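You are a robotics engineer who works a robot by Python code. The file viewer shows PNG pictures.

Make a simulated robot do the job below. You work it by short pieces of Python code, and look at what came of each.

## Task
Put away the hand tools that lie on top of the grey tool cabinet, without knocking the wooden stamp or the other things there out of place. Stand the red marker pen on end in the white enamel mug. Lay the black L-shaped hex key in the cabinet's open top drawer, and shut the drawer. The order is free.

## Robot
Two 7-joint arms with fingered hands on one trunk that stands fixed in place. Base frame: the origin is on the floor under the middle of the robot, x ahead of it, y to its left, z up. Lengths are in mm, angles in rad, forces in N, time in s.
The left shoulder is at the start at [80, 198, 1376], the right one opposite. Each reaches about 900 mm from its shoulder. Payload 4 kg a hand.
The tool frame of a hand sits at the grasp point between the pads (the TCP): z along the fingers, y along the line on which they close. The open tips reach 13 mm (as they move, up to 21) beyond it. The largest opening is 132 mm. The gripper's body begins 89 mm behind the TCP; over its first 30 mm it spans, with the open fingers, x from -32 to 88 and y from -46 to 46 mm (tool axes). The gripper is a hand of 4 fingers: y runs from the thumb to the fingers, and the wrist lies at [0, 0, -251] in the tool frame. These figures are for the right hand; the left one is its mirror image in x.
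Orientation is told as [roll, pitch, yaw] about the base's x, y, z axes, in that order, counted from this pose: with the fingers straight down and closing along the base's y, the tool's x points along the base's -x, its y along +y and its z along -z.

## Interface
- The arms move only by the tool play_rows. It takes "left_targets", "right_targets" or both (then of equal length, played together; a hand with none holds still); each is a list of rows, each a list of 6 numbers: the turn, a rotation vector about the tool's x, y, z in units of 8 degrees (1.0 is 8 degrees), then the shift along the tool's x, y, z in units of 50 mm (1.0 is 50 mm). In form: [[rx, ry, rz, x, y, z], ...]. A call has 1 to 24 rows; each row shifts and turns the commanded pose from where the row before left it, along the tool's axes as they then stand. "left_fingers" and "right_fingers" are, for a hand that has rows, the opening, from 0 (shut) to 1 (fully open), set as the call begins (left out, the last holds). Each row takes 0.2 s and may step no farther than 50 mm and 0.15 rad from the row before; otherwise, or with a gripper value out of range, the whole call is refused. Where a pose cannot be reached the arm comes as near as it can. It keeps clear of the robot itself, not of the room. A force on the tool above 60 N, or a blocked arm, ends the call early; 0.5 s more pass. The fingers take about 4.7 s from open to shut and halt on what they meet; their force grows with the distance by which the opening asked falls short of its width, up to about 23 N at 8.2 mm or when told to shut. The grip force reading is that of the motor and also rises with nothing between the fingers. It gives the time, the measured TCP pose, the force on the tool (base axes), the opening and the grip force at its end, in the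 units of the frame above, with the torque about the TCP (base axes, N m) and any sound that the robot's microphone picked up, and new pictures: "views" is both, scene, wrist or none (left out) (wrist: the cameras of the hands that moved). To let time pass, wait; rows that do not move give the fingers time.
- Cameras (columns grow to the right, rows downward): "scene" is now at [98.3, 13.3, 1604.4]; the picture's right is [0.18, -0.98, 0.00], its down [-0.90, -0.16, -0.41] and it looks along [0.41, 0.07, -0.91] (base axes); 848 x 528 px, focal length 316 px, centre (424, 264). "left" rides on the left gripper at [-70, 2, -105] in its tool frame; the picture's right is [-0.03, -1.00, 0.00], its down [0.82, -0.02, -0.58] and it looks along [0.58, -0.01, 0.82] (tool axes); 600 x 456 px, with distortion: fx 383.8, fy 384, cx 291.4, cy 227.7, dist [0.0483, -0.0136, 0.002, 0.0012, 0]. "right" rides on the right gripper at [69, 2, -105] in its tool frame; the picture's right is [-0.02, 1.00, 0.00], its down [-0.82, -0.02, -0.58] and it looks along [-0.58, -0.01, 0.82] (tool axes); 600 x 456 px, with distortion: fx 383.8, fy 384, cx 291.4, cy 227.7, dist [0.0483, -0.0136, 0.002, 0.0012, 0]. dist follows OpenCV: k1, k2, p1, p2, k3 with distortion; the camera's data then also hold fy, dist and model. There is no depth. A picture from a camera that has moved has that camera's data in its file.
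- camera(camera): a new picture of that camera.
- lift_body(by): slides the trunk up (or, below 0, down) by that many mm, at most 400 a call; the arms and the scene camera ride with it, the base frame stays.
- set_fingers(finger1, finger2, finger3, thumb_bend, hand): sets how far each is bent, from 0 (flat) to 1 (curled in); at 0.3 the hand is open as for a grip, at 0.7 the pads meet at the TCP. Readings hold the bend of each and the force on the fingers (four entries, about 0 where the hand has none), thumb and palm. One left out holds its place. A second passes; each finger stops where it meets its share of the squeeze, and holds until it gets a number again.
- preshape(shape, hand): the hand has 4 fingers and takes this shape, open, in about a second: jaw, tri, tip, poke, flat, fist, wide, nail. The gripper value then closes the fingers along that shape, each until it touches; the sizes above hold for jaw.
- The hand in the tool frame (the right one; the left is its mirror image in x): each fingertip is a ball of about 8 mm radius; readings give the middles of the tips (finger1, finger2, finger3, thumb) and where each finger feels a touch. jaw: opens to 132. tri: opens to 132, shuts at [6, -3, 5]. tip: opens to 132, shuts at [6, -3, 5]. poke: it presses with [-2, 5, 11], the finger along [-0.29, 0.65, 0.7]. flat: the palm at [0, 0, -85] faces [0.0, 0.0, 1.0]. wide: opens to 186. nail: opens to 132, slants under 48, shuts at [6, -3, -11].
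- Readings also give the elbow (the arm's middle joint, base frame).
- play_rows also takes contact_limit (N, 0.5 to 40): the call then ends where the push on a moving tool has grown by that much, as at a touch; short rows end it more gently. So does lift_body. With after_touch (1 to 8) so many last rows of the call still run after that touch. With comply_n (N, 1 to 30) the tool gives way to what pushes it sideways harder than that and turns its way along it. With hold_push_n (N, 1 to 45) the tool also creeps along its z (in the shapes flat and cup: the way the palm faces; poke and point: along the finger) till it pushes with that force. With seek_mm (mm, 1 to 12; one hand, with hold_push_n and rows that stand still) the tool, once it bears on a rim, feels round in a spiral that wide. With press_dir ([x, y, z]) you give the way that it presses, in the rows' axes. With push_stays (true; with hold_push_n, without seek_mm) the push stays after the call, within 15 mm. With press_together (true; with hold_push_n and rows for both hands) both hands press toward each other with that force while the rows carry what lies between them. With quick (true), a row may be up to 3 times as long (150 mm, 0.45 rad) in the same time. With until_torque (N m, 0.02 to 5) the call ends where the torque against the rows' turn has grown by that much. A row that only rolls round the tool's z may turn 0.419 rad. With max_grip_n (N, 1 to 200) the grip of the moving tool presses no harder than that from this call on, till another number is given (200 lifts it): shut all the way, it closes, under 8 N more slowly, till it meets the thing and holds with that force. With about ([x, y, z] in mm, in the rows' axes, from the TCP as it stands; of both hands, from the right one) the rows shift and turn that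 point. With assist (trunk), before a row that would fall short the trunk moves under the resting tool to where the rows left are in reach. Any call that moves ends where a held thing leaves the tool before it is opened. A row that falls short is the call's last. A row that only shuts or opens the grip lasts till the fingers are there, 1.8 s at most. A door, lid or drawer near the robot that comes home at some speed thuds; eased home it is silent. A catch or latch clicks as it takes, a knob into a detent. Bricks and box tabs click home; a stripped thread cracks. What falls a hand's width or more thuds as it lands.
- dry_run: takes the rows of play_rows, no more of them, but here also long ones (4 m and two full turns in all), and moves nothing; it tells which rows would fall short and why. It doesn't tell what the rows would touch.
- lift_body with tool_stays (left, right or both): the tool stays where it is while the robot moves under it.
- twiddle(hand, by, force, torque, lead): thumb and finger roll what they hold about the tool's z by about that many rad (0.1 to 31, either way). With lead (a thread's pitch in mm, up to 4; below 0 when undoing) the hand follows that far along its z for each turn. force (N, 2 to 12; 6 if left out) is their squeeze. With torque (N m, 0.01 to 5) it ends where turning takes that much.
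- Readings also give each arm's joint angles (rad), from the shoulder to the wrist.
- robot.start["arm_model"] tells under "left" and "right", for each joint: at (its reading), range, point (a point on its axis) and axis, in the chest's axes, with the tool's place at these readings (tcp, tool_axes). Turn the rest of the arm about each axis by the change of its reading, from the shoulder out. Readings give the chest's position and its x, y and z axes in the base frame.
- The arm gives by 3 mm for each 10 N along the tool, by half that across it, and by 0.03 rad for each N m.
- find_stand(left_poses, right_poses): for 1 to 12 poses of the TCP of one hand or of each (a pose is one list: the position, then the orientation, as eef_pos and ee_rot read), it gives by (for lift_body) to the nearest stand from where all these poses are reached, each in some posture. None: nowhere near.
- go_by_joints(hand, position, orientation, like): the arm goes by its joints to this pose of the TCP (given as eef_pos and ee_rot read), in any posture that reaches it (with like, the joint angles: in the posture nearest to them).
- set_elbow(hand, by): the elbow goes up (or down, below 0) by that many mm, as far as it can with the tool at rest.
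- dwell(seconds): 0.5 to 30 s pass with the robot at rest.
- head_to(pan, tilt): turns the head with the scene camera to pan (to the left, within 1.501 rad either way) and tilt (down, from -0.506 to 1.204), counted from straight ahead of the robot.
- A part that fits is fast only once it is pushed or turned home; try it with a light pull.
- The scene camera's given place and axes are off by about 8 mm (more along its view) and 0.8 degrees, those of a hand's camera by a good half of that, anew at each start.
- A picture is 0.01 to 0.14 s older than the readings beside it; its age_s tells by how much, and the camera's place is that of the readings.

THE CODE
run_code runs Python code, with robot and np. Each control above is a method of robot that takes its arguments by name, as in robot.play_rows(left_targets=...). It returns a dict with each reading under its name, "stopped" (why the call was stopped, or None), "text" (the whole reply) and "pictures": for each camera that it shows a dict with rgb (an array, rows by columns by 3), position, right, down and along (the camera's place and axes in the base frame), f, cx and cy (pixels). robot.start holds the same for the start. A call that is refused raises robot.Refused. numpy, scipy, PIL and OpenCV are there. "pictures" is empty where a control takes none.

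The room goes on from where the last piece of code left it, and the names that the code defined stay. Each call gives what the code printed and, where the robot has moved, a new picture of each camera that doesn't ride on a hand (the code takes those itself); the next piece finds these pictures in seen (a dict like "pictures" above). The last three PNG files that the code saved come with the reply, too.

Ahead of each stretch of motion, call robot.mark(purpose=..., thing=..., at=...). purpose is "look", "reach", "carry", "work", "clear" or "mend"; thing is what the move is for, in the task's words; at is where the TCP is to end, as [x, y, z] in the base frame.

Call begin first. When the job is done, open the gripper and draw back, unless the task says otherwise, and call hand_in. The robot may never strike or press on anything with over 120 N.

Request:
begin()

```text
The code runs in /workdir/runs/start0.
time: 0.0
left_eef_pos: [480.8, 417.7, 1058.0]
left_ee_rot: [0.002, 0.001, -0.001]
left_force: [-0.9, -0.6, -0.8]
left_moment: [-0.01, 0.0, 0.0]
left_finger_gap: 131.8
left_finger_force: 0.0
left_shape: jaw
left_bend: [0.3, 0.3, 0.3, 0.3]
left_finger forces: [0.0, 0.1, 0.0, 0.0, 0.0, 0.0]
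left_fingertips: [[-17.8, 74.0, 5.3], [18.3, 73.8, 4.3], [17.9, -74.0, 5.5], [-17.9, -74.3, 5.2]]
left_joint angles: [0.501, -0.056, 1.431, 0.646, 1.161, -2.712, 2.231]
left_elbow: [223.8, 274.6, 1211.9]
right_eef_pos: [636.8, -35.2, 1056.1]
right_ee_rot: [-0.001, 0.0, 0.002]
right_force: [-0.1, -1.0, -0.8]
right_moment: [-0.04, 0.0, -0.01]
right_finger_gap: 131.9
right_finger_force: 0.0
right_shape: jaw
right_bend: [0.3, 0.3, 0.3, 0.3]
right_finger forces: [0.1, 0.0, 0.0, 0.0, 0.1, 0.0]
right_fingertips: [[18.2, 74.0, 5.5], [-18.4, 73.4, 5.4], [-18.6, -73.8, 5.0], [17.9, -73.9, 5.3]]
right_joint angles: [-0.283, 1.026, -0.23, 1.271, 1.833, 2.875, 0.545]
right_elbow: [358.7, -118.2, 1198.3]
trunk travel left (down, up): [-785.0, 55.0]
chest position: [4.4, 0.9, 1374.6]
chest axes: [[1.0, 0.0004, -0.003], [-0.0004, 1.0, -0.0011], [0.003, 0.0011, 1.0]]
head pan, tilt: [0.18, 1.141]
at 0 s; pictures: scene
```

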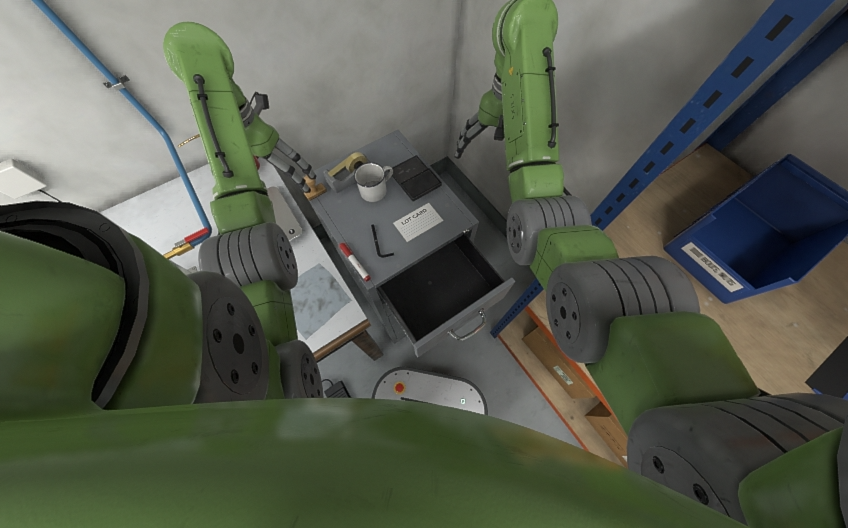

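```python
from PIL import Image
import cv2, json
print(robot.start.keys())
print(robot.start['arm_model'])
P={}
for c in ['scene','left','right']:
    r=robot.camera(camera=c)
    P[c]=r['pictures'][c]
    print({k:v for k,v in P[c].items() if k!='rgb'})
Image.fromarray(P['left']['rgb']).save('l.png')
Image.fromarray(P['right']['rgb']).save('r.png')
Image.fromarray(P['scene']['rgb'][110:370,270:540]).resize((1080,1040),Image.LANCZOS).save('s.png')
```

```text
dict_keys(['stopped', 'text', 'time', 'left_eef_pos', 'left_ee_rot', 'left_force', 'left_moment', 'left_finger_gap', 'left_finger_force', 'left_shape', 'left_bend', 'left_finger forces', 'left_fingertips', 'left_joint angles', 'left_elbow', 'right_eef_pos', 'right_ee_rot', 'right_force', 'right_moment', 'right_finger_gap', 'right_finger_force', 'right_shape', 'right_bend', 'right_finger forces', 'right_fingertips', 'right_joint angles', 'right_elbow', 'trunk travel left (down, up)', 'chest position', 'chest axes', 'head pan, tilt', 'pictures', 'arm_model'])
{'left': {'at': [0.50091, -0.05637, 1.43065, 0.64577, 1.16029, -2.71242, 2.22983], 'range': [[-1.8675, 1.8675], [-1.15192, 2.16421], [-0.45379, 1.65806], [0.03491, 2.56563], [-2.86234, 2.86234], [-2.86234, 2.86234], [-3.00197, 3.00197]], 'point': [[75.6, 195.9, 100.6], [75.9, 196.0, 0.6], [68.1, 191.6, -167.1], [218.7, 274.1, -164.0], [309.5, 323.9, -153.8], [473.2, 413.5, -63.1], [473.6, 413.7, -133.1]], 'axis': [[-0.003, -0.0011, 1.0], [0.4803, -0.8771, 0.0005], [0.4803, -0.8771, 0.0005], [0.4803, -0.8771, 0.0005], [-0.7888, -0.4322, -0.4371], [-0.5331, -0.6857, 0.4956], [-0.0056, -0.0022, 1.0]], 'slides': [False, False, False, False, False, False, False], 'tcp': [474.6, 414.1, -314.4], 'tool_axes': [[-1.0, 0.0, -0.0056], [0.0, 1.0, 0.0022], [0.0056, 0.0022, -1.0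]]}, 'right': {'at': [-0.28309, 1.02713, -0.23108, 1.2699, 1.83242, 2.87491, 0.54472], 'range': [[-1.8675, 1.8675], [-1.15192, 2.16421], [-0.45379, 1.65806], [0.03491, 2.56563], [-2.86234, 2.86234], [-2.86234, 2.86234], [-3.00197, 3.00197]], 'point': [[75.6, -199.2, 100.2], [75.9, -199.1, 0.2], [214.1, -158.8, -86.3], [353.8, -118.1, -177.5], [452.7, -89.4, -162.5], [627.7, -38.5, -63.3], [628.1, -38.4, -133.3]], 'axis': [[0.003, 0.0011, -1.0], [0.2794, -0.9602, -0.0002], [0.2794, -0.9602, -0.0002], [0.2794, -0.9602, -0.0002], [0.8434, 0.2453, 0.478], [0.7431, 0.4496, -0.4956], [0.0053, 0.0015, -1.0]], 'slides': [False, False, False, False, False, False, False], 'tcp': [629.0, -38.1, -314.7], 'tool_axes': [[-1.0, -0.0002, -0.0053], [-0.0002, 1.0, 0.0015], [0.0053, 0.0015, -1.0]]}}
{'position': array([  98.3,   13.3, 1604.4]), 'right': array([ 1.784e-01, -9.840e-01,  6.000e-04]), 'down': array([-0.8958, -0.1627, -0.4135]), 'along': array([ 0.407 ,  0.0733, -0.9105]), 'f': 316.4, 'cx': 424.0, 'cy': 264.0, 'age_s': 0.016}
{'position': array([ 550.8,  417. , 1160.7]), 'right': array([ 0.0257, -0.9997,  0.    ]), 'down': array([-0.8154, -0.0209,  0.5785]), 'along': array([-0.5783, -0.0149, -0.8157]), 'f': 383.8, 'cx': 291.4, 'cy': 227.7, 'fy': 384.0, 'dist': array([ 0.0483, -0.0136,  0.002 ,  0.0012,  0.    ]), 'model': 'radial', 'age_s': 0.02}
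{'position': array([ 565.8,  -34.8, 1163. ]), 'right': array([ 2.540e-02,  9.997e-01, -3.000e-04]), 'down': array([ 0.8163, -0.0205,  0.5773]), 'along': array([ 0.5771, -0.015 , -0.8165]), 'f': 383.8, 'cx': 291.4, 'cy': 227.7, 'fy': 384.0, 'dist': array([ 0.0483, -0.0136,  0.002 ,  0.0012,  0.    ]), 'model': 'radial', 'age_s': 0.034}
at 0 s; pictures: l.png, r.png, s.png
```

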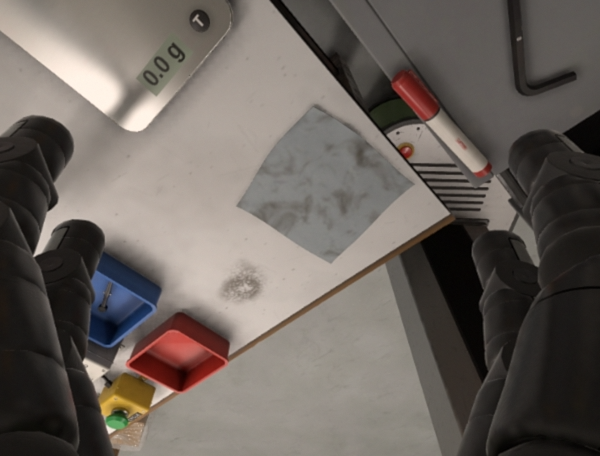

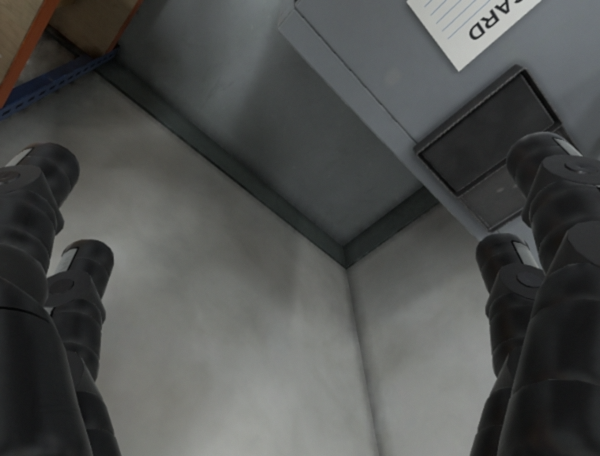

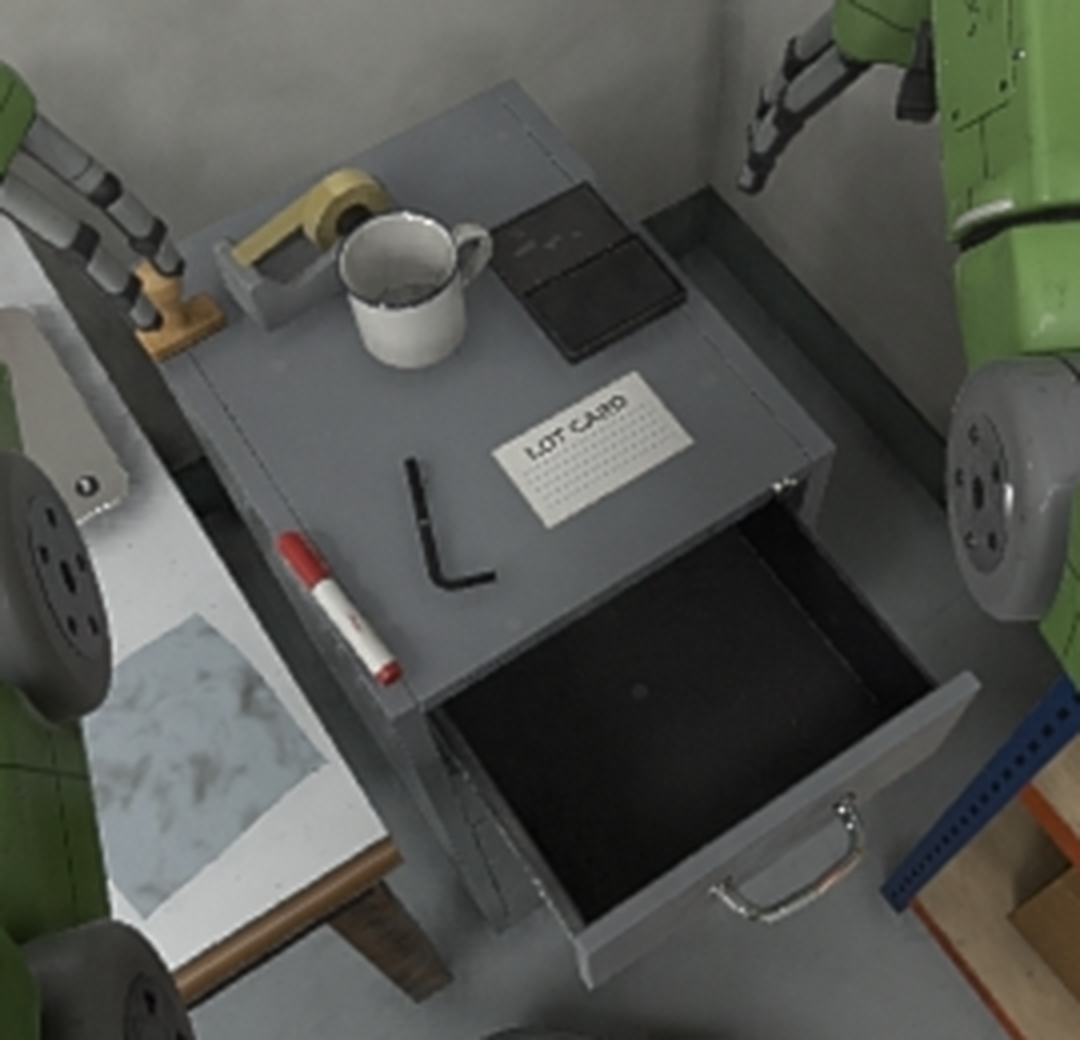

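```python
from scipy.spatial.transform import Rotation as Rot
np.set_printoptions(precision=3,suppress=True,linewidth=150)
def ray(p,uv):
    if 'dist' in p:
        K=np.array([[p['f'],0,p['cx']],[0,p['fy'],p['cy']],[0,0,1.]])
        x,y=cv2.undistortPoints(np.array([[uv]],float),K,np.array(p['dist']))[0,0]
    else:
        x=(uv[0]-p['cx'])/p['f'];y=(uv[1]-p['cy'])/p['f']
    d=x*np.array(p['right'])+y*np.array(p['down'])+np.array(p['along'])
    return np.array(p['position'],float),d/np.linalg.norm(d)
def onz(p,uv,z):
    o,d=ray(p,uv);return o+d*(z-o[2])/d[2]
def tri(*obs):
    A=np.zeros((3,3));b=np.zeros(3);rs=[ray(p,uv) for p,uv in obs]
    for o,d in rs:
        M=np.eye(3)-np.outer(d,d);A+=M;b+=M@o
    X=np.linalg.solve(A,b)
    return X,[round(float(np.linalg.norm(np.cross(X-o,d))),1) for o,d in rs]
def proj(p,X):
    X=np.atleast_2d(np.array(X,float))-p['position']
    c=np.stack([X@p['right'],X@p['down'],X@p['along']],1)
    K=np.array([[p['f'],0,p['cx']],[0,p.get('fy',p['f']),p['cy']],[0,0,1.]])
    uv,_=cv2.projectPoints(c,np.zeros(3),np.zeros(3),K,np.array(p.get('dist',np.zeros(5))))
    return uv[:,0]
def crop(p,box,s,name):
    im=Image.fromarray(p['rgb']).crop(box);im=im.resize((im.width*s,im.height*s),Image.LANCZOS);im.save(name)
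sc=lambda X,Y:(270+(X+.5)/4-.5,110+(Y+.5)/4-.5)
S=P['scene'];L=P['left'];R=P['right']
for n,a,c,b in [('hexcorner',(438,583),L,(523,90)),('hexshort',(494,576),L,(576,75)),('cap',(287,538),L,(399,75)),('tail',(393,678),L,(486,175)),
  ('card',(637,371),R,(459,71)),('pad1',(573,362),R,(521,66)),('pad2',(686,296),R,(415,149)),('cabcorner',(834,449),R,(279,29)),('tablecorner',(388,835),L,(452,215)),('cloth',(196,613),L,(315,104)),('cloth2',(329,764),L,(414,184))]:
    print(n,*tri((S,sc(*a)),(c,b)))
crop(L,(360,0,600,240),4,'l.png')
crop(S,(325,200,425,300),10,'s.png')
crop(S,(295,135,415,235),9,'s2.png')
```

```text
hexcorner [456.675 207.446 806.625] [2.3, 2.3]
hexshort [469.313 169.087 807.77 ] [1.2, 1.2]
cap [469.384 320.142 812.378] [2.8, 2.8]
tail [377.877 218.258 817.084] [2.6, 2.6]
card [647.799  99.183 826.066] [2.0, 2.0]
pad1 [645.118 146.597 829.071] [1.8, 1.8]
pad2 [710.643  71.889 839.246] [0.4, 0.4]
cabcorner [615.23  -50.602 810.863] [4.2, 4.2]
tablecorner [288.638 207.785 754.776] [1.1, 1.1]
cloth [424.573 388.302 757.297] [1.0, 1.0]
cloth2 [330.641 262.643 752.219] [1.9, 1.9]
at 0 s; pictures: l.png, s.png, s2.png
```

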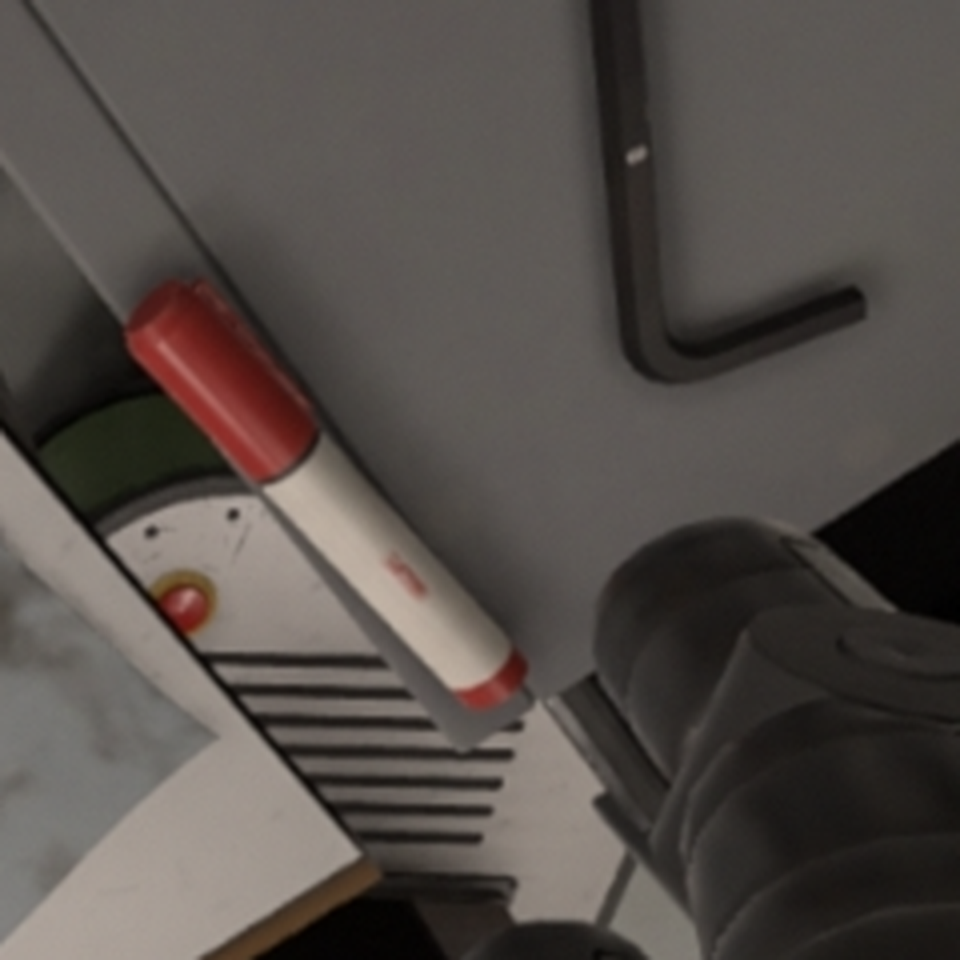

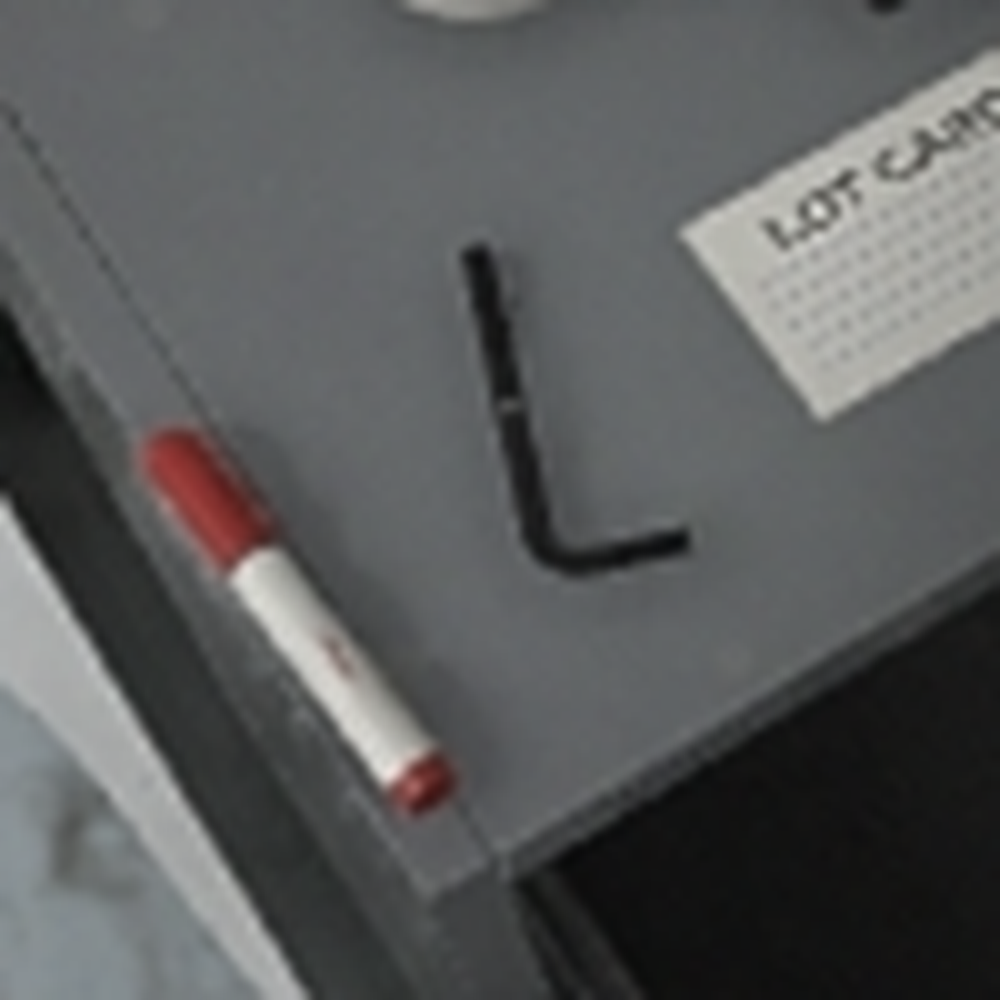

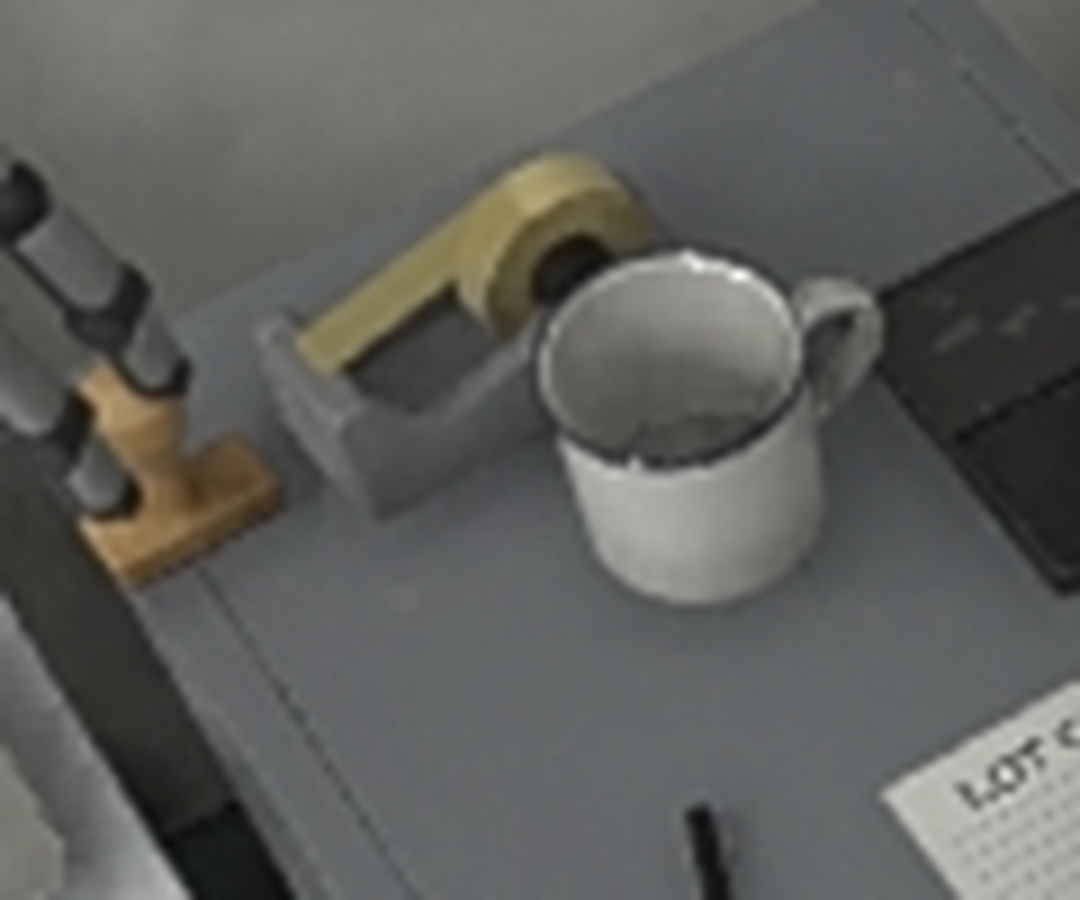

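```python
for n,a in [('FL',(392,716)),('FR',(834,449)),('BR',(513,79)),('hex long',(411,459)),('hexc',(438,583)),('hexs',(494,576)),('mug base front',(415,368)),('stampA',(158,364)),('stampB',(228,325)),('tape',(270,330)),('cardL',(493,451)),('cardB',(549,527)),('cardT',(637,371)),('cardR',(693,441))]:
    print(n,onz(S,sc(*a),812))
for z in (790,770):
  for n,a in [('dFL',(572,938)),('dFR',(968,671)),('dFL2',(583,955)),('dFR2',(981,684)),('sideL',(430,711)),('sideR',(776,497)),('sideLf',(585,930)),('sideRf',(940,686))]:
    print(z,n,onz(S,sc(*a),z))
R0=np.diag([-1.,1,-1])
def rmat(rpy): return Rot.from_euler('xyz',rpy).as_matrix()@R0
def rpy_of(M): return Rot.from_matrix(M@R0.T).as_euler('xyz')
im=cv2.resize(S['rgb'][60:380,230:560],None,fx=4,fy=4,interpolation=cv2.INTER_LANCZOS4)
for h in ('left','right'):
    M=rmat(robot.start[h+'_ee_rot']);T=np.array(robot.start[h+'_eef_pos'])+np.array(robot.start[h+'_fingertips'])@M.T
    for uv in proj(S,T):
        cv2.circle(im,(int((uv[0]+.5-230)*4),int((uv[1]+.5-60)*4)),14,(255,0,0),1)
    im2=cv2.resize(P[h]['rgb'],None,fx=2,fy=2)
    im2=(255*(im2/255.)**.6).astype(np.uint8)
    for uv in proj(P[h],T):
        cv2.circle(im2,(int(uv[0]*2),int(uv[1]*2)),8,(255,0,0),1)
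    Image.fromarray(im2).save(h+'.png')
Image.fromarray(im).save('s.png')
```

```text
FL [355.063 211.623 812.   ]
FR [614.11  -54.667 812.   ]
BR [932.567 254.68  812.   ]
hex long [550.481 247.869 812.   ]
hexc [456.136 204.763 812.   ]
hexs [468.41  167.589 812.   ]
mug base front [628.797 264.491 812.   ]
stampA [597.593 456.592 812.   ]
stampB [641.846 415.506 812.   ]
tape [643.082 382.406 812.   ]
cardL [567.821 190.541 812.   ]
cardB [513.316 137.6   812.   ]
cardT [656.088  99.063 812.   ]
cardR [602.444  47.948 812.   ]
790 dFL [237.666  67.426 790.   ]
790 dFR [ 465.678 -167.598  790.   ]
790 dFL2 [228.545  58.565 790.   ]
790 dFR2 [ 457.567 -177.067  790.   ]
790 sideL [370.353 192.477 790.   ]
790 sideR [579.46  -18.902 790.   ]
790 sideLf [244.054  60.264 790.   ]
790 sideRf [ 451.026 -149.321  790.   ]
770 dFL [241.088  68.755 770.   ]
770 dFR [ 474.7   -172.041  770.   ]
770 dFL2 [231.744  59.677 770.   ]
770 dFR2 [ 466.39  -181.742  770.   ]
770 sideL [377.034 196.877 770.   ]
770 sideR [591.277 -19.693 770.   ]
770 sideLf [247.634  61.418 770.   ]
770 sideRf [ 459.688 -153.315  770.   ]
at 0 s; pictures: left.png, right.png, s.png
```

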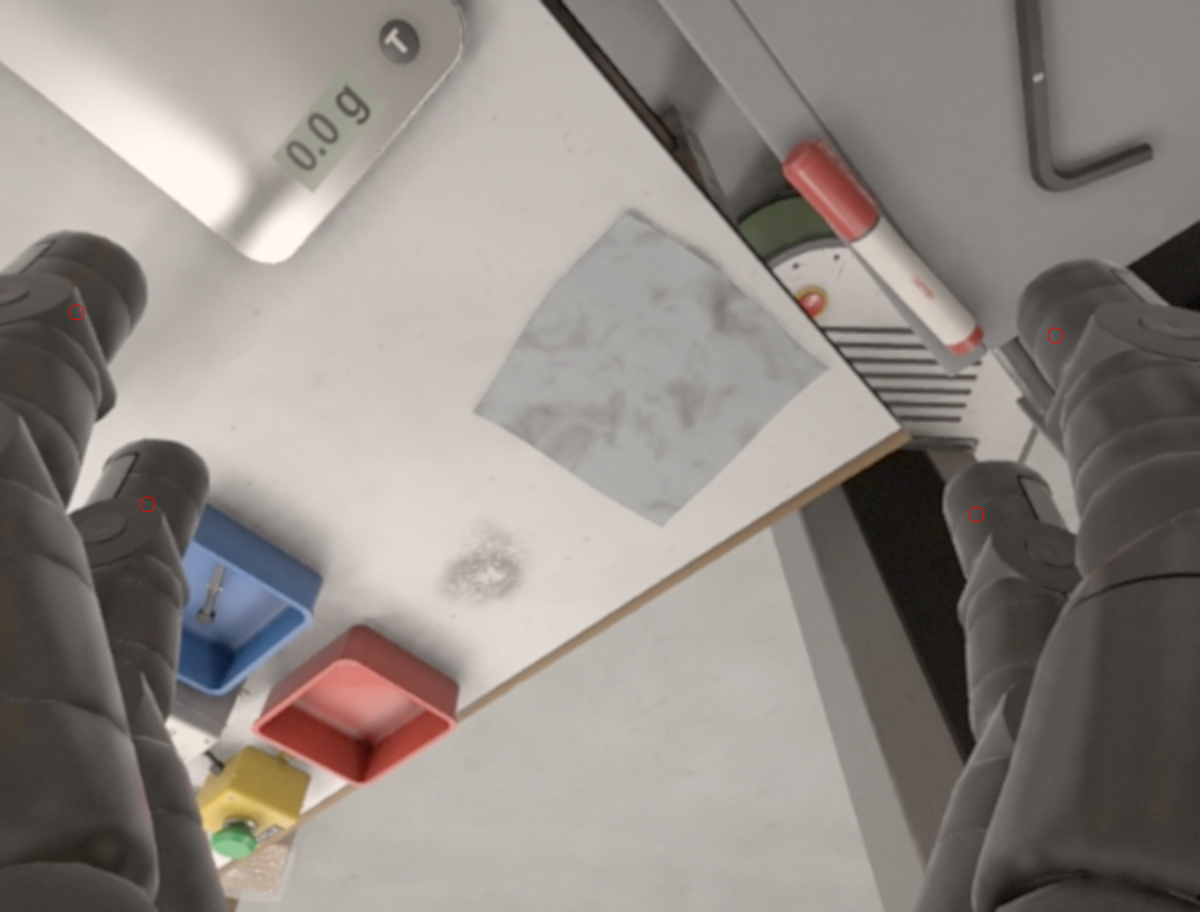

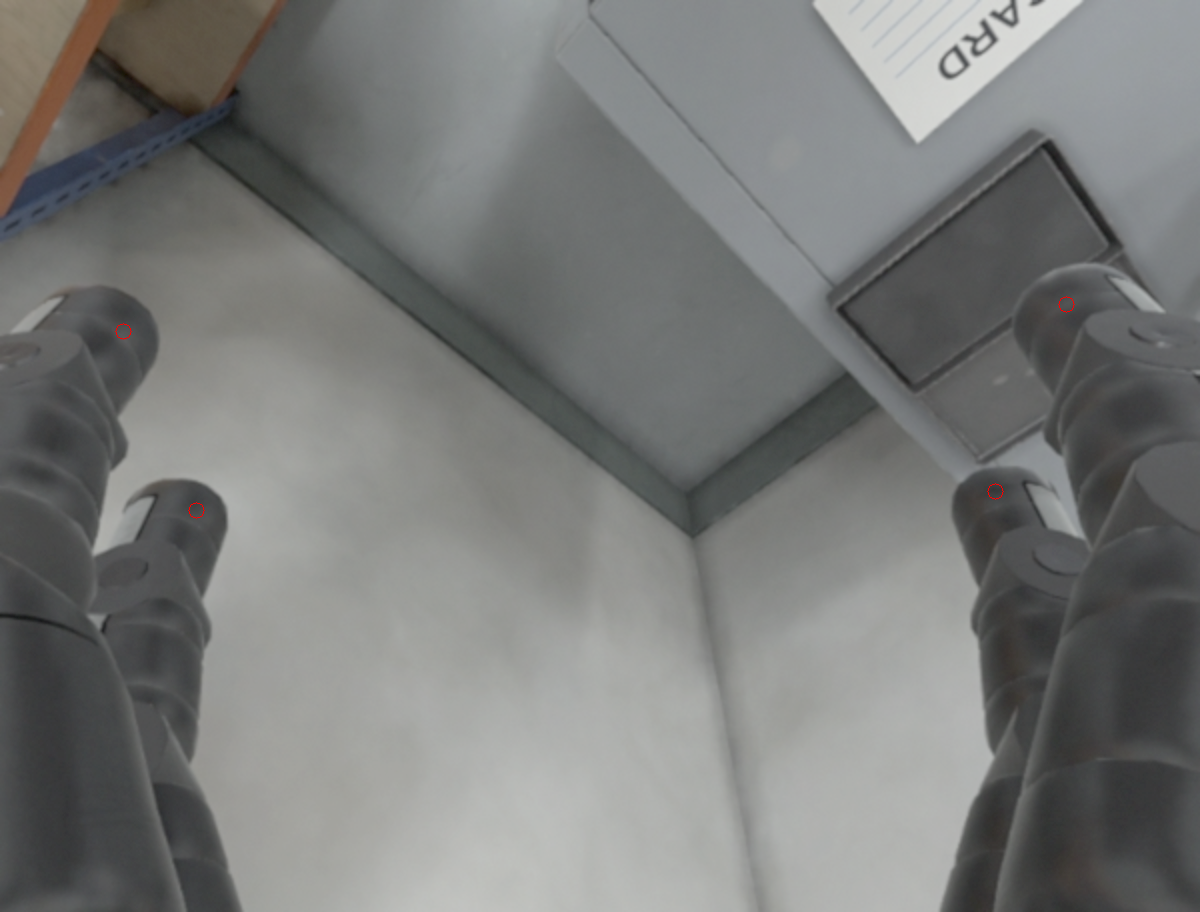

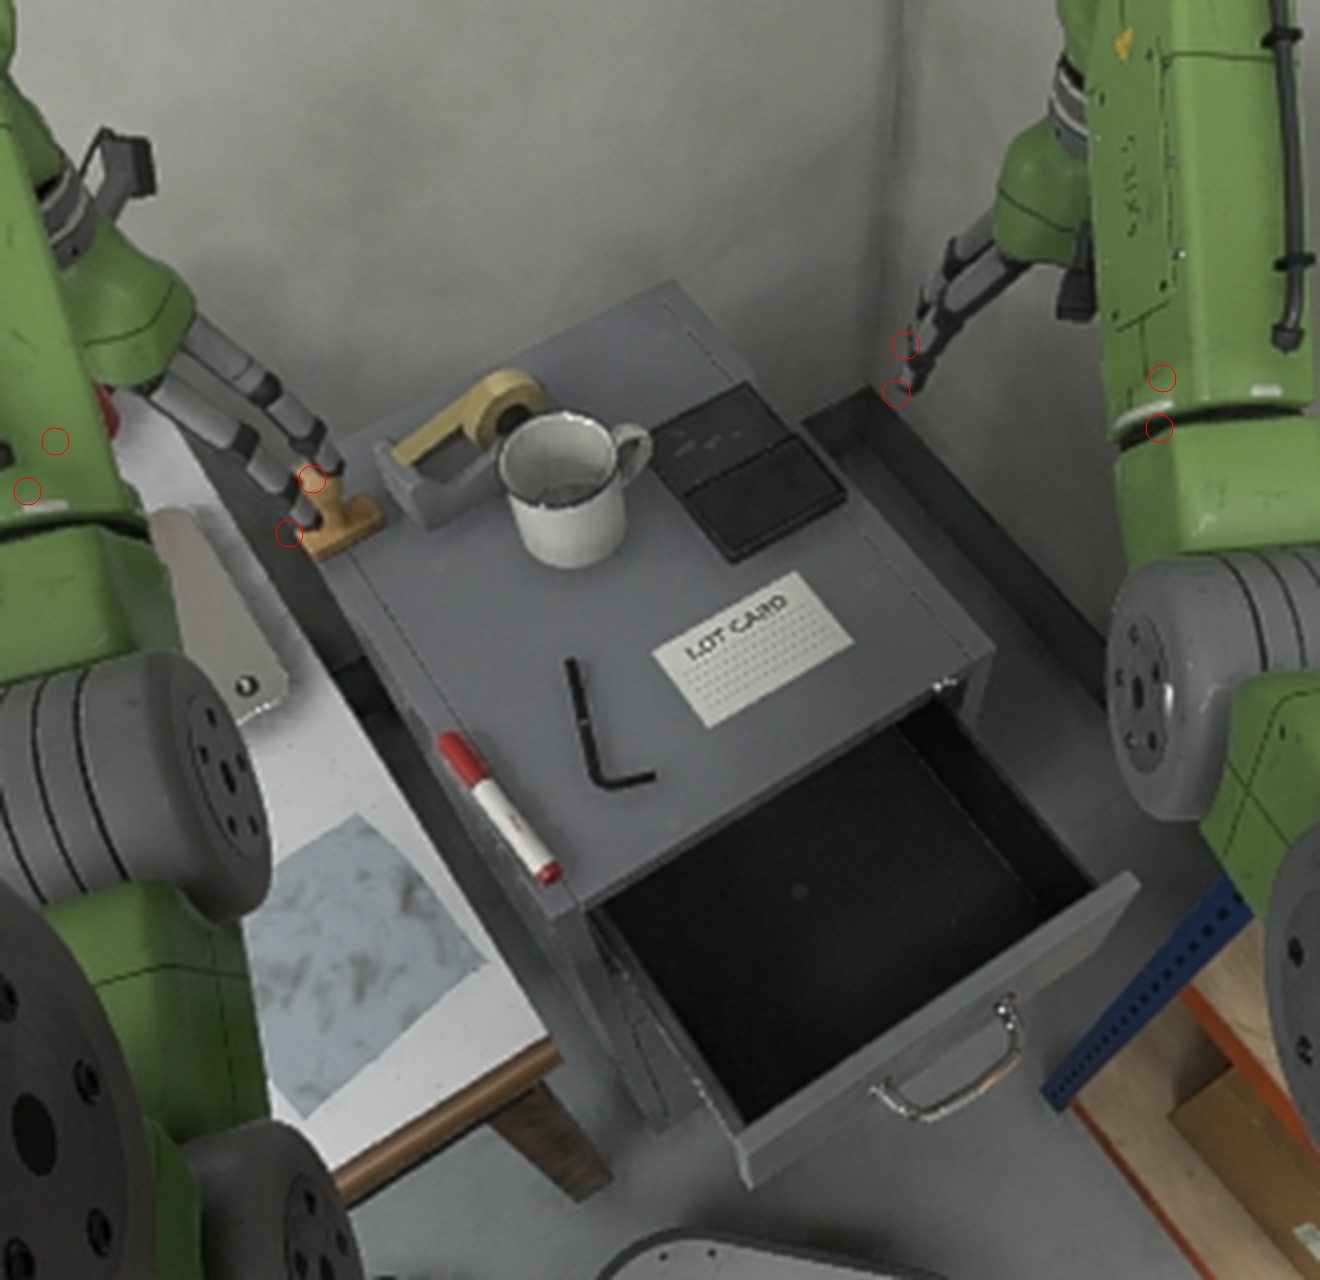

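```python
from scipy.optimize import least_squares
def adj(p,d):
    q=dict(p);B=np.stack([p['right'],p['down'],p['along']],1)
    B2=B@Rot.from_rotvec(d[:3]).as_matrix()
    q['right'],q['down'],q['along']=B2.T;q['position']=np.array(p['position'])+B@d[3:6];return q
s2=lambda X,Y:(230+(X+.5)/4-.5,60+(Y+.5)/4-.5)
s10=lambda X,Y:(325+(X+.5)/10-.5,200+(Y+.5)/10-.5)
l4=lambda X,Y:(360+(X+.5)/4-.5,(Y+.5)/4-.5)
h2=lambda X,Y:((X+.5)/2-.5,(Y+.5)/2-.5)
PIC={'S':(S,0),'L':(L,1),'R':(R,2)}
# name:(height over top or None,[(pic,uv)])
OBS={'hexc':(3,[('S',s10(551,556)),('L',l4(652,357))]),
 'hexs':(3,[('S',s10(688,540)),('L',l4(863,305))]),
 'hexdot':(6,[('S',s10(511,405)),('L',l4(636,154))]),
 'FL':(0,[('S',s10(428,893)),('L',l4(463,752))]),
 'logo':(18,[('S',s10(338,655)),('L',l4(406,574))]),
 'cardT':(0,[('S',s2(797,571)),('R',h2(918,143))]),
 'cardR':(0,[('S',s2(854,641)),('R',h2(813,4))]),
 'spot':(0,[('S',s2(868,572)),('R',h2(783,152))]),
 'FR':(0,[('S',s2(995,650)),('R',h2(555,57))]),
 'table':(None,[('S',s2(549,1035)),('L',h2(903,430))]),
 'cloth':(None,[('S',s2(356,813)),('L',h2(629,210))]),
 'cloth2':(None,[('S',s2(490,964)),('L',h2(828,368))]),
 'cloth3':(None,[('S',s2(305,1117)),('L',h2(664,526))]),
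 'roomcorner':(None,[('S',s2(869,386)),('R',h2(693,537))]),
}
def tips(h,r): return np.array(r[h+'_eef_pos'])+np.array(r[h+'_fingertips'])@rmat(r[h+'_ee_rot']).T
TL=tips('left',robot.start);TR=tips('right',robot.start);print(TL,TR)
KNOWN=[('S',s2(331,463),TL[3],1.0),('S',s2(307,517),TL[2],1.0),('S',s2(911,381),TR[0],1.0)]
def bundle(ztop=None):
    names=list(OBS)
    X0=[]
    for n in names:
        ob=OBS[n][1]
        X0.append(tri(*[(PIC[k][0],uv) for k,uv in ob])[0] if len(ob)>1 else onz(PIC[ob[0][0]][0],ob[0][1],812))
    def res(v):
        D=v[:18].reshape(3,6);z=v[18];X=v[19:].reshape(-1,3);o=[]
        o+=list(D[0,:3]/.009)+list(D[0,3:]/[5,5,8])
        for i in (1,2): o+=list(D[i,:3]/.005)+list(D[i,3:]/[2.7,2.7,4])
        A={k:adj(p,D[i]) for k,(p,i) in PIC.items()}
        for n,x in zip(names,X):
            hh,ob=OBS[n]
            if hh is not None:o.append((x[2]-z-hh)/(0.5 if hh==0 else 1.2))
            for k,uv in ob:o+=list((proj(A[k],x)[0]-uv)/(0.5 if k[0]=='S' else 1.2))
        for k,uv,x,s in KNOWN:o+=list((proj(A[k],x)[0]-uv)/s)
        if ztop:o.append((z-ztop)/1.)
        return np.array(o)
    s=least_squares(res,np.r_[np.zeros(18),812,np.ravel(X0)],x_scale='jac')
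    C=np.linalg.inv(s.jac.T@s.jac);sd=np.sqrt(np.diag(C))
    print('cost',2*s.cost,len(s.fun)-len(s.x),'ztop',s.x[18],sd[18]);print(s.x[:18].reshape(3,6))
    X=dict(zip(names,s.x[19:].reshape(-1,3)))
    for i,n in enumerate(names):print(n,X[n].round(1),sd[19+3*i:22+3*i].round(1))
    return s.x[:18].reshape(3,6),s.x[18],X
D,ZT,X=bundle()
Sa=adj(S,D[0]);La=adj(L,D[1])
u=X['FR']-X['FL'];w=u/np.linalg.norm(u);w[2]=0;u=np.array([-w[1],w[0],0]);print(u,np.degrees(np.arctan2(u[1],u[0])))
cab=lambda p:np.array([(p-X['FL'])@u,(p-X['FL'])@w,p[2]-ZT])
for dz in (0,-10,-20,-30,-40):
  print(dz,[cab(onz(Sa,sc(*a),ZT+dz))[:2].round(0) for a in [(572,938),(968,671),(583,955),(981,684),(430,711),(776,497),(585,930),(940,686)]])
for dz in (-60,-80,-100,-120,-140):
  print(dz,[cab(onz(Sa,sc(*a),ZT+dz))[:2].round(0) for a in [(740,527),(876,703),(591,987),(718,888),(845,803),(765,915),(855,855),(640,691)]])
print('hexlong',onz(Sa,s10(476,245),ZT+3))
im=(255*(S['rgb'][210:380,350:530]/255.)**.55).astype(np.uint8)
Image.fromarray(im).resize((1080,1020),Image.LANCZOS).save('s.png')
```

```text
[[ 498.669  491.693 1052.83 ]
 [ 462.57   491.527 1053.866]
 [ 462.82   343.729 1052.37 ]
 [ 498.62   343.393 1052.634]] [[ 618.452   38.758 1050.526]
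 [ 655.053   38.231 1050.627]
 [ 655.548 -108.968 1051.174]
 [ 619.048 -109.141 1050.874]]
cost 28.737532657322912 28 ztop 799.8691837477154 3.630229205395652
[[-0.004 -0.003 -0.009 -4.502  3.369 -1.006]
 [-0.004 -0.004 -0.002 -2.47   1.832  1.264]
 [ 0.001 -0.002  0.001 -0.518  0.066  0.479]]
hexc [451.1 211.4 802.6] [2.  1.9 3.7]
hexs [463.2 172.6 803.6] [2.1 1.9 3.7]
hexdot [492.8 232.8 806.3] [2.1 1.9 3.7]
FL [348.3 220.1 799.8] [2.1 2.  3.7]
logo [404.9 257.5 817.4] [2.  1.9 3.7]
cardT [655.5 109.3 799.9] [2.8 2.1 3.7]
cardR [601.1  55.5 799.9] [2.6 2.  3.7]
spot [659.1  52.3 800. ] [2.9 2.1 3.7]
FR [615.9 -49.2 799.7] [2.7 2.3 3.7]
table [280.7 211.1 749.6] [2.4 2.2 4.7]
cloth [416.3 394.1 749.8] [2.2 2.6 4.9]
cloth2 [322.7 266.2 746.5] [2.3 2.2 4.7]
cloth3 [196.  356.1 750.4] [2.8 2.7 4.9]
roomcorner [1533.4  143.2   64. ] [ 92.8  13.5 101.9]
[0.709 0.705 0.   ] 44.822344369567055
0 [array([-191.,   21.]), array([-192.,  344.]), array([-204.,   21.]), array([-204.,  345.]), array([-11.,  24.]), array([ -9., 317.]), array([-191.,   31.]), array([-190.,  321.])]
-10 [array([-189.,   22.]), array([-190.,  349.]), array([-202.,   22.]), array([-203.,  350.]), array([-8., 25.]), array([ -6., 322.]), array([-190.,   32.]), array([-188.,  326.])]
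-20 [array([-188.,   23.]), array([-189.,  354.]), array([-201.,   23.]), array([-201.,  355.]), array([-4., 26.]), array([ -2., 326.]), array([-188.,   32.]), array([-186.,  330.])]
-30 [array([-186.,   23.]), array([-187.,  358.]), array([-199.,   23.]), array([-200.,  359.]), array([ 0., 27.]), array([  2., 330.]), array([-187.,   33.]), array([-185.,  334.])]
-40 [array([-184.,   24.]), array([-185.,  363.]), array([-198.,   24.]), array([-198.,  364.]), array([ 4., 27.]), array([  6., 335.]), array([-185.,   34.]), array([-183.,  339.])]
-60 [array([  8., 304.]), array([-164.,  301.]), array([-215.,   19.]), array([-209.,  127.]), array([-210.,  236.]), array([-241.,  142.]), array([-243.,  218.]), array([-60., 164.])]
-80 [array([ 16., 312.]), array([-160.,  308.]), array([-212.,   20.]), array([-206.,  130.]), array([-207.,  242.]), array([-239.,  146.]), array([-241.,  224.]), array([-54., 168.])]
-100 [array([ 24., 320.]), array([-156.,  316.]), array([-210.,   21.]), array([-203.,  134.]), array([-205.,  248.]), array([-238.,  151.]), array([-239.,  230.]), array([-48., 173.])]
-120 [array([ 31., 328.]), array([-153.,  324.]), array([-207.,   22.]), array([-201.,  138.]), array([-202.,  254.]), array([-236.,  155.]), array([-237.,  236.]), array([-42., 177.])]
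-140 [array([ 39., 336.]), array([-149.,  332.]), array([-205.,   24.]), array([-198.,  142.]), array([-200.,  261.]), array([-234.,  159.]), array([-236.,  242.]), array([-36., 182.])]
hexlong [545.404 257.405 802.869]
at 0 s; pictures: s.png
```

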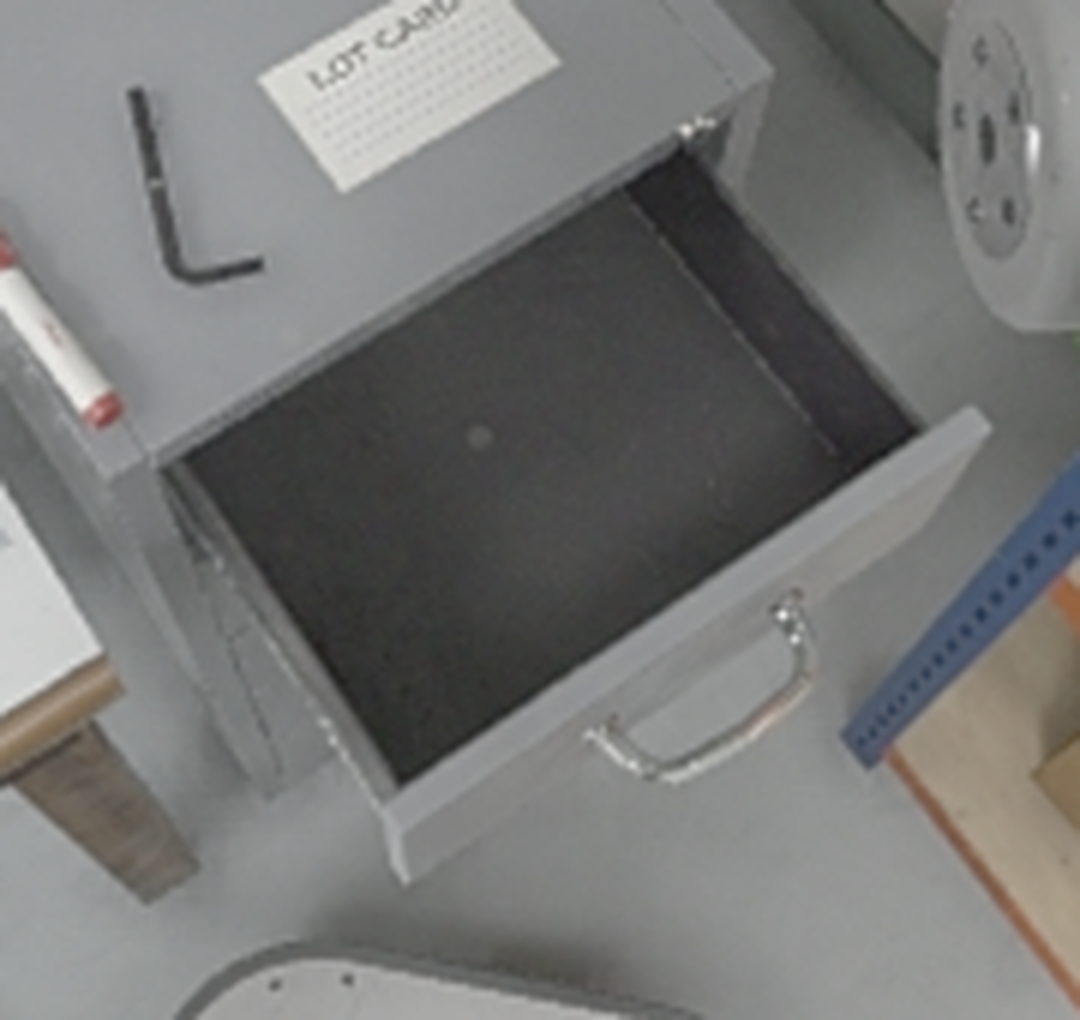

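```python
from scipy.spatial.transform import Slerp
FL=X['FL'].copy()
def C(a,b,z): p=FL+a*u+b*w;return np.array([p[0],p[1],z])
def ori(yaw,pitch=0,roll=0): return rmat(np.radians([roll,pitch,yaw]))
last=dict(robot.start)
def pose(h): return np.array(last[h+'_eef_pos'],float),rmat(last[h+'_ee_rot'])
def path(p0,M0,wps,step=35,ang=.12,blend=40,ease=True):
    Ps=[np.array(p0,float)]+[np.array(p,float) for p,_ in wps];Ms=[M0]+[M for _,M in wps]
    Rs=Rot.from_matrix(np.array(Ms))
    d=[max(np.linalg.norm(Ps[i+1]-Ps[i])/step,(Rs[i].inv()*Rs[i+1]).magnitude()/ang,1e-3) for i in range(len(wps))]
    T=np.r_[0,np.cumsum(d)];sl=Slerp(T,Rs);Ps=np.array(Ps)
    n=int(np.ceil(T[-1]+(1 if ease and T[-1]>1 else 0)))
    wt=np.ones(n)
    if ease and n>2: wt[0]=wt[-1]=.5
    ts=np.cumsum(wt)/wt.sum()*T[-1];out=[]
    for t in ts:
        t=min(t,T[-1]);b=min(blend/step,t,T[-1]-t);tt=np.clip(np.linspace(t-b,t+b,15),0,T[-1])
        out.append((np.array([np.interp(tt,T,Ps[:,k]).mean() for k in range(3)]),sl(tt).mean().as_matrix()))
    return out
def rows_of(p,M,pl):
    rows=[]
    for q,N in pl:
        rows.append([float(x) for x in np.r_[Rot.from_matrix(M.T@N).as_rotvec()/np.radians(8),M.T@(q-p)/50]]);p,M=q,N
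    return rows
def plan(h,wps,**k):
    p,M=pose(h);return rows_of(p,M,path(p,M,wps,**k))
def show(r,h):
    last.update(r)
    print('t',r['time'],'stopped',r['stopped'])
    for k in ('eef_pos','ee_rot','force','finger_gap','finger_force','finger forces','fingertips','joint angles','elbow'):print(' ',k,r.get(h+'_'+k))
    print('  chest',r.get('chest position'),[ (k,r[k]) for k in r if k not in robot.start])
def go(h,wps,fingers=None,pk={},**k):
    a={h+'_targets':plan(h,wps,**pk)}
    if fingers is not None:a[h+'_fingers']=fingers
    print('rows',len(a[h+'_targets']))
    r=robot.play_rows(**a,**k);show(r,h);return r
def dry(h,wps):
    p,M=pose(h);r=robot.dry_run(**{h+'_targets':rows_of(p,M,wps)});print(r['text']);return r
G=np.array([485,228,0.])
Z=lambda p,z:np.array([p[0],p[1],z])
wr=[(Z(G,920),ori(26)),(Z(G,805),ori(26)),(Z(G,860),ori(26)),(C(-94,195,850),ori(-30)),(C(-94,195,640),ori(-30)),(C(-94,195,830),ori(-30)),(C(-250,190,820),ori(45,-35)),(C(-240,190,745),ori(45,-35)),(C(-20,190,745),ori(45,-35))]
dry('right',wr)
# mug rim fit
s9=lambda X,Y:(295+(X+.5)/9-.5,135+(Y+.5)/9-.5)
rim=[s9(*a) for a in [(534,365),(560,298),(620,260),(690,250),(760,275),(803,335),(795,395),(745,450),(660,470),(580,445)]]
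def circ(Q):
    A=np.c_[2*Q[:,:2],np.ones(len(Q))];s=np.linalg.lstsq(A,(Q[:,:2]**2).sum(1),rcond=None)[0];return s[:2],np.sqrt(s[2]+s[:2]@s[:2])
for hh in (80,90,100): print(hh,circ(np.array([onz(Sa,a,800+hh) for a in rim])))
print('base',circ(np.array([onz(Sa,s9(*a),802) for a in [(587,530),(620,580),(690,604),(760,587),(805,545),(822,490)]])))
for n,a,b in [('cap',s10(168,443),l4(160,305)),('tail',s10(428,790),l4(497,692))]:print(n,tri((Sa,a),(La,b)),onz(La,b,809))
Gm=np.array([440,298,0.]);MUG=np.array([662,295,0.])
for yaw,pit in [(10,-90),(30,-90),(48,-90),(10,-70),(-20,-90)]:
  wl=[(Z(Gm,900),ori(48)),(Z(Gm,815),ori(48)),(Z(Gm,900),ori(48)),(Z(MUG,1030),ori(yaw,pit)),(Z(MUG,925),ori(yaw,pit))]
  print(yaw,pit);dry('left',wl)
```

```text
right hand would fall short: row 2, 3, 7, 8, 9 (row 2: the arm is stretched; short by 36.0 mm and 0.0 rad; another posture of the arm reaches the last pose; with assist the robot looks for a place from which the rows are in reach)
right fingertips at the last pose, as now bent (base frame): [[404.0, 114.0, 733.0], [425.0, 135.0, 754.0], [529.0, 30.0, 754.0], [508.0, 9.0, 733.0]]
80 (array([661.201, 285.478]), np.float64(43.73473209100649))
90 (array([653.367, 281.771]), np.float64(43.130594820638166))
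100 (array([645.533, 278.064]), np.float64(42.52645755027447))
base (array([662.931, 286.786]), np.float64(40.67391869667918))
cap (array([462.242, 324.632, 809.076]), [0.0, 0.0]) [462.252 324.58  809.   ]
tail (array([372.654, 224.186, 812.153]), [0.2, 0.2]) [370.956 222.542 809.   ]
10 -90
left hand would fall short: row 5 (row 5: the arm can't take that pose from this posture; short by 78.0 mm and 0.0 rad; another posture of the arm reaches the last pose; with assist the robot looks for a place from which the rows are in reach)
left fingertips at the last pose, as now bent (base frame): [[653.0, 366.0, 944.0], [653.0, 366.0, 908.0], [679.0, 221.0, 908.0], [679.0, 221.0, 944.0]]
30 -90
left hand would fall short: row 4, 5 (row 4: joint 7 at its end (1 is at the shoulder); short by 14.0 mm and 0.087 rad; another posture of the arm reaches the last pose; with assist the robot looks for a place from which the rows are in reach)
left fingertips at the last pose, as now bent (base frame): [[628.0, 359.0, 944.0], [629.0, 359.0, 908.0], [703.0, 231.0, 908.0], [703.0, 231.0, 944.0]]
48 -90
left hand would fall short: row 4, 5 (row 4: joint 7 at its end (1 is at the shoulder); short by 82.0 mm and 0.506 rad; another posture of the arm reaches the last pose; with assist the robot looks for a place from which the rows are in reach)
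left fingertips at the last pose, as now bent (base frame): [[610.0, 346.0, 944.0], [610.0, 346.0, 908.0], [720.0, 247.0, 908.0], [720.0, 247.0, 944.0]]
10 -70
every row is in reach
left fingertips at the last pose, as now bent (base frame): [[659.0, 367.0, 941.0], [647.0, 365.0, 907.0], [673.0, 219.0, 907.0], [685.0, 222.0, 941.0]]
-20 -90
every row is in reach
left fingertips at the last pose, as now bent (base frame): [[691.0, 360.0, 944.0], [691.0, 360.0, 908.0], [641.0, 221.0, 908.0], [641.0, 221.0, 944.0]]
at 0 s; pictures: scene
```

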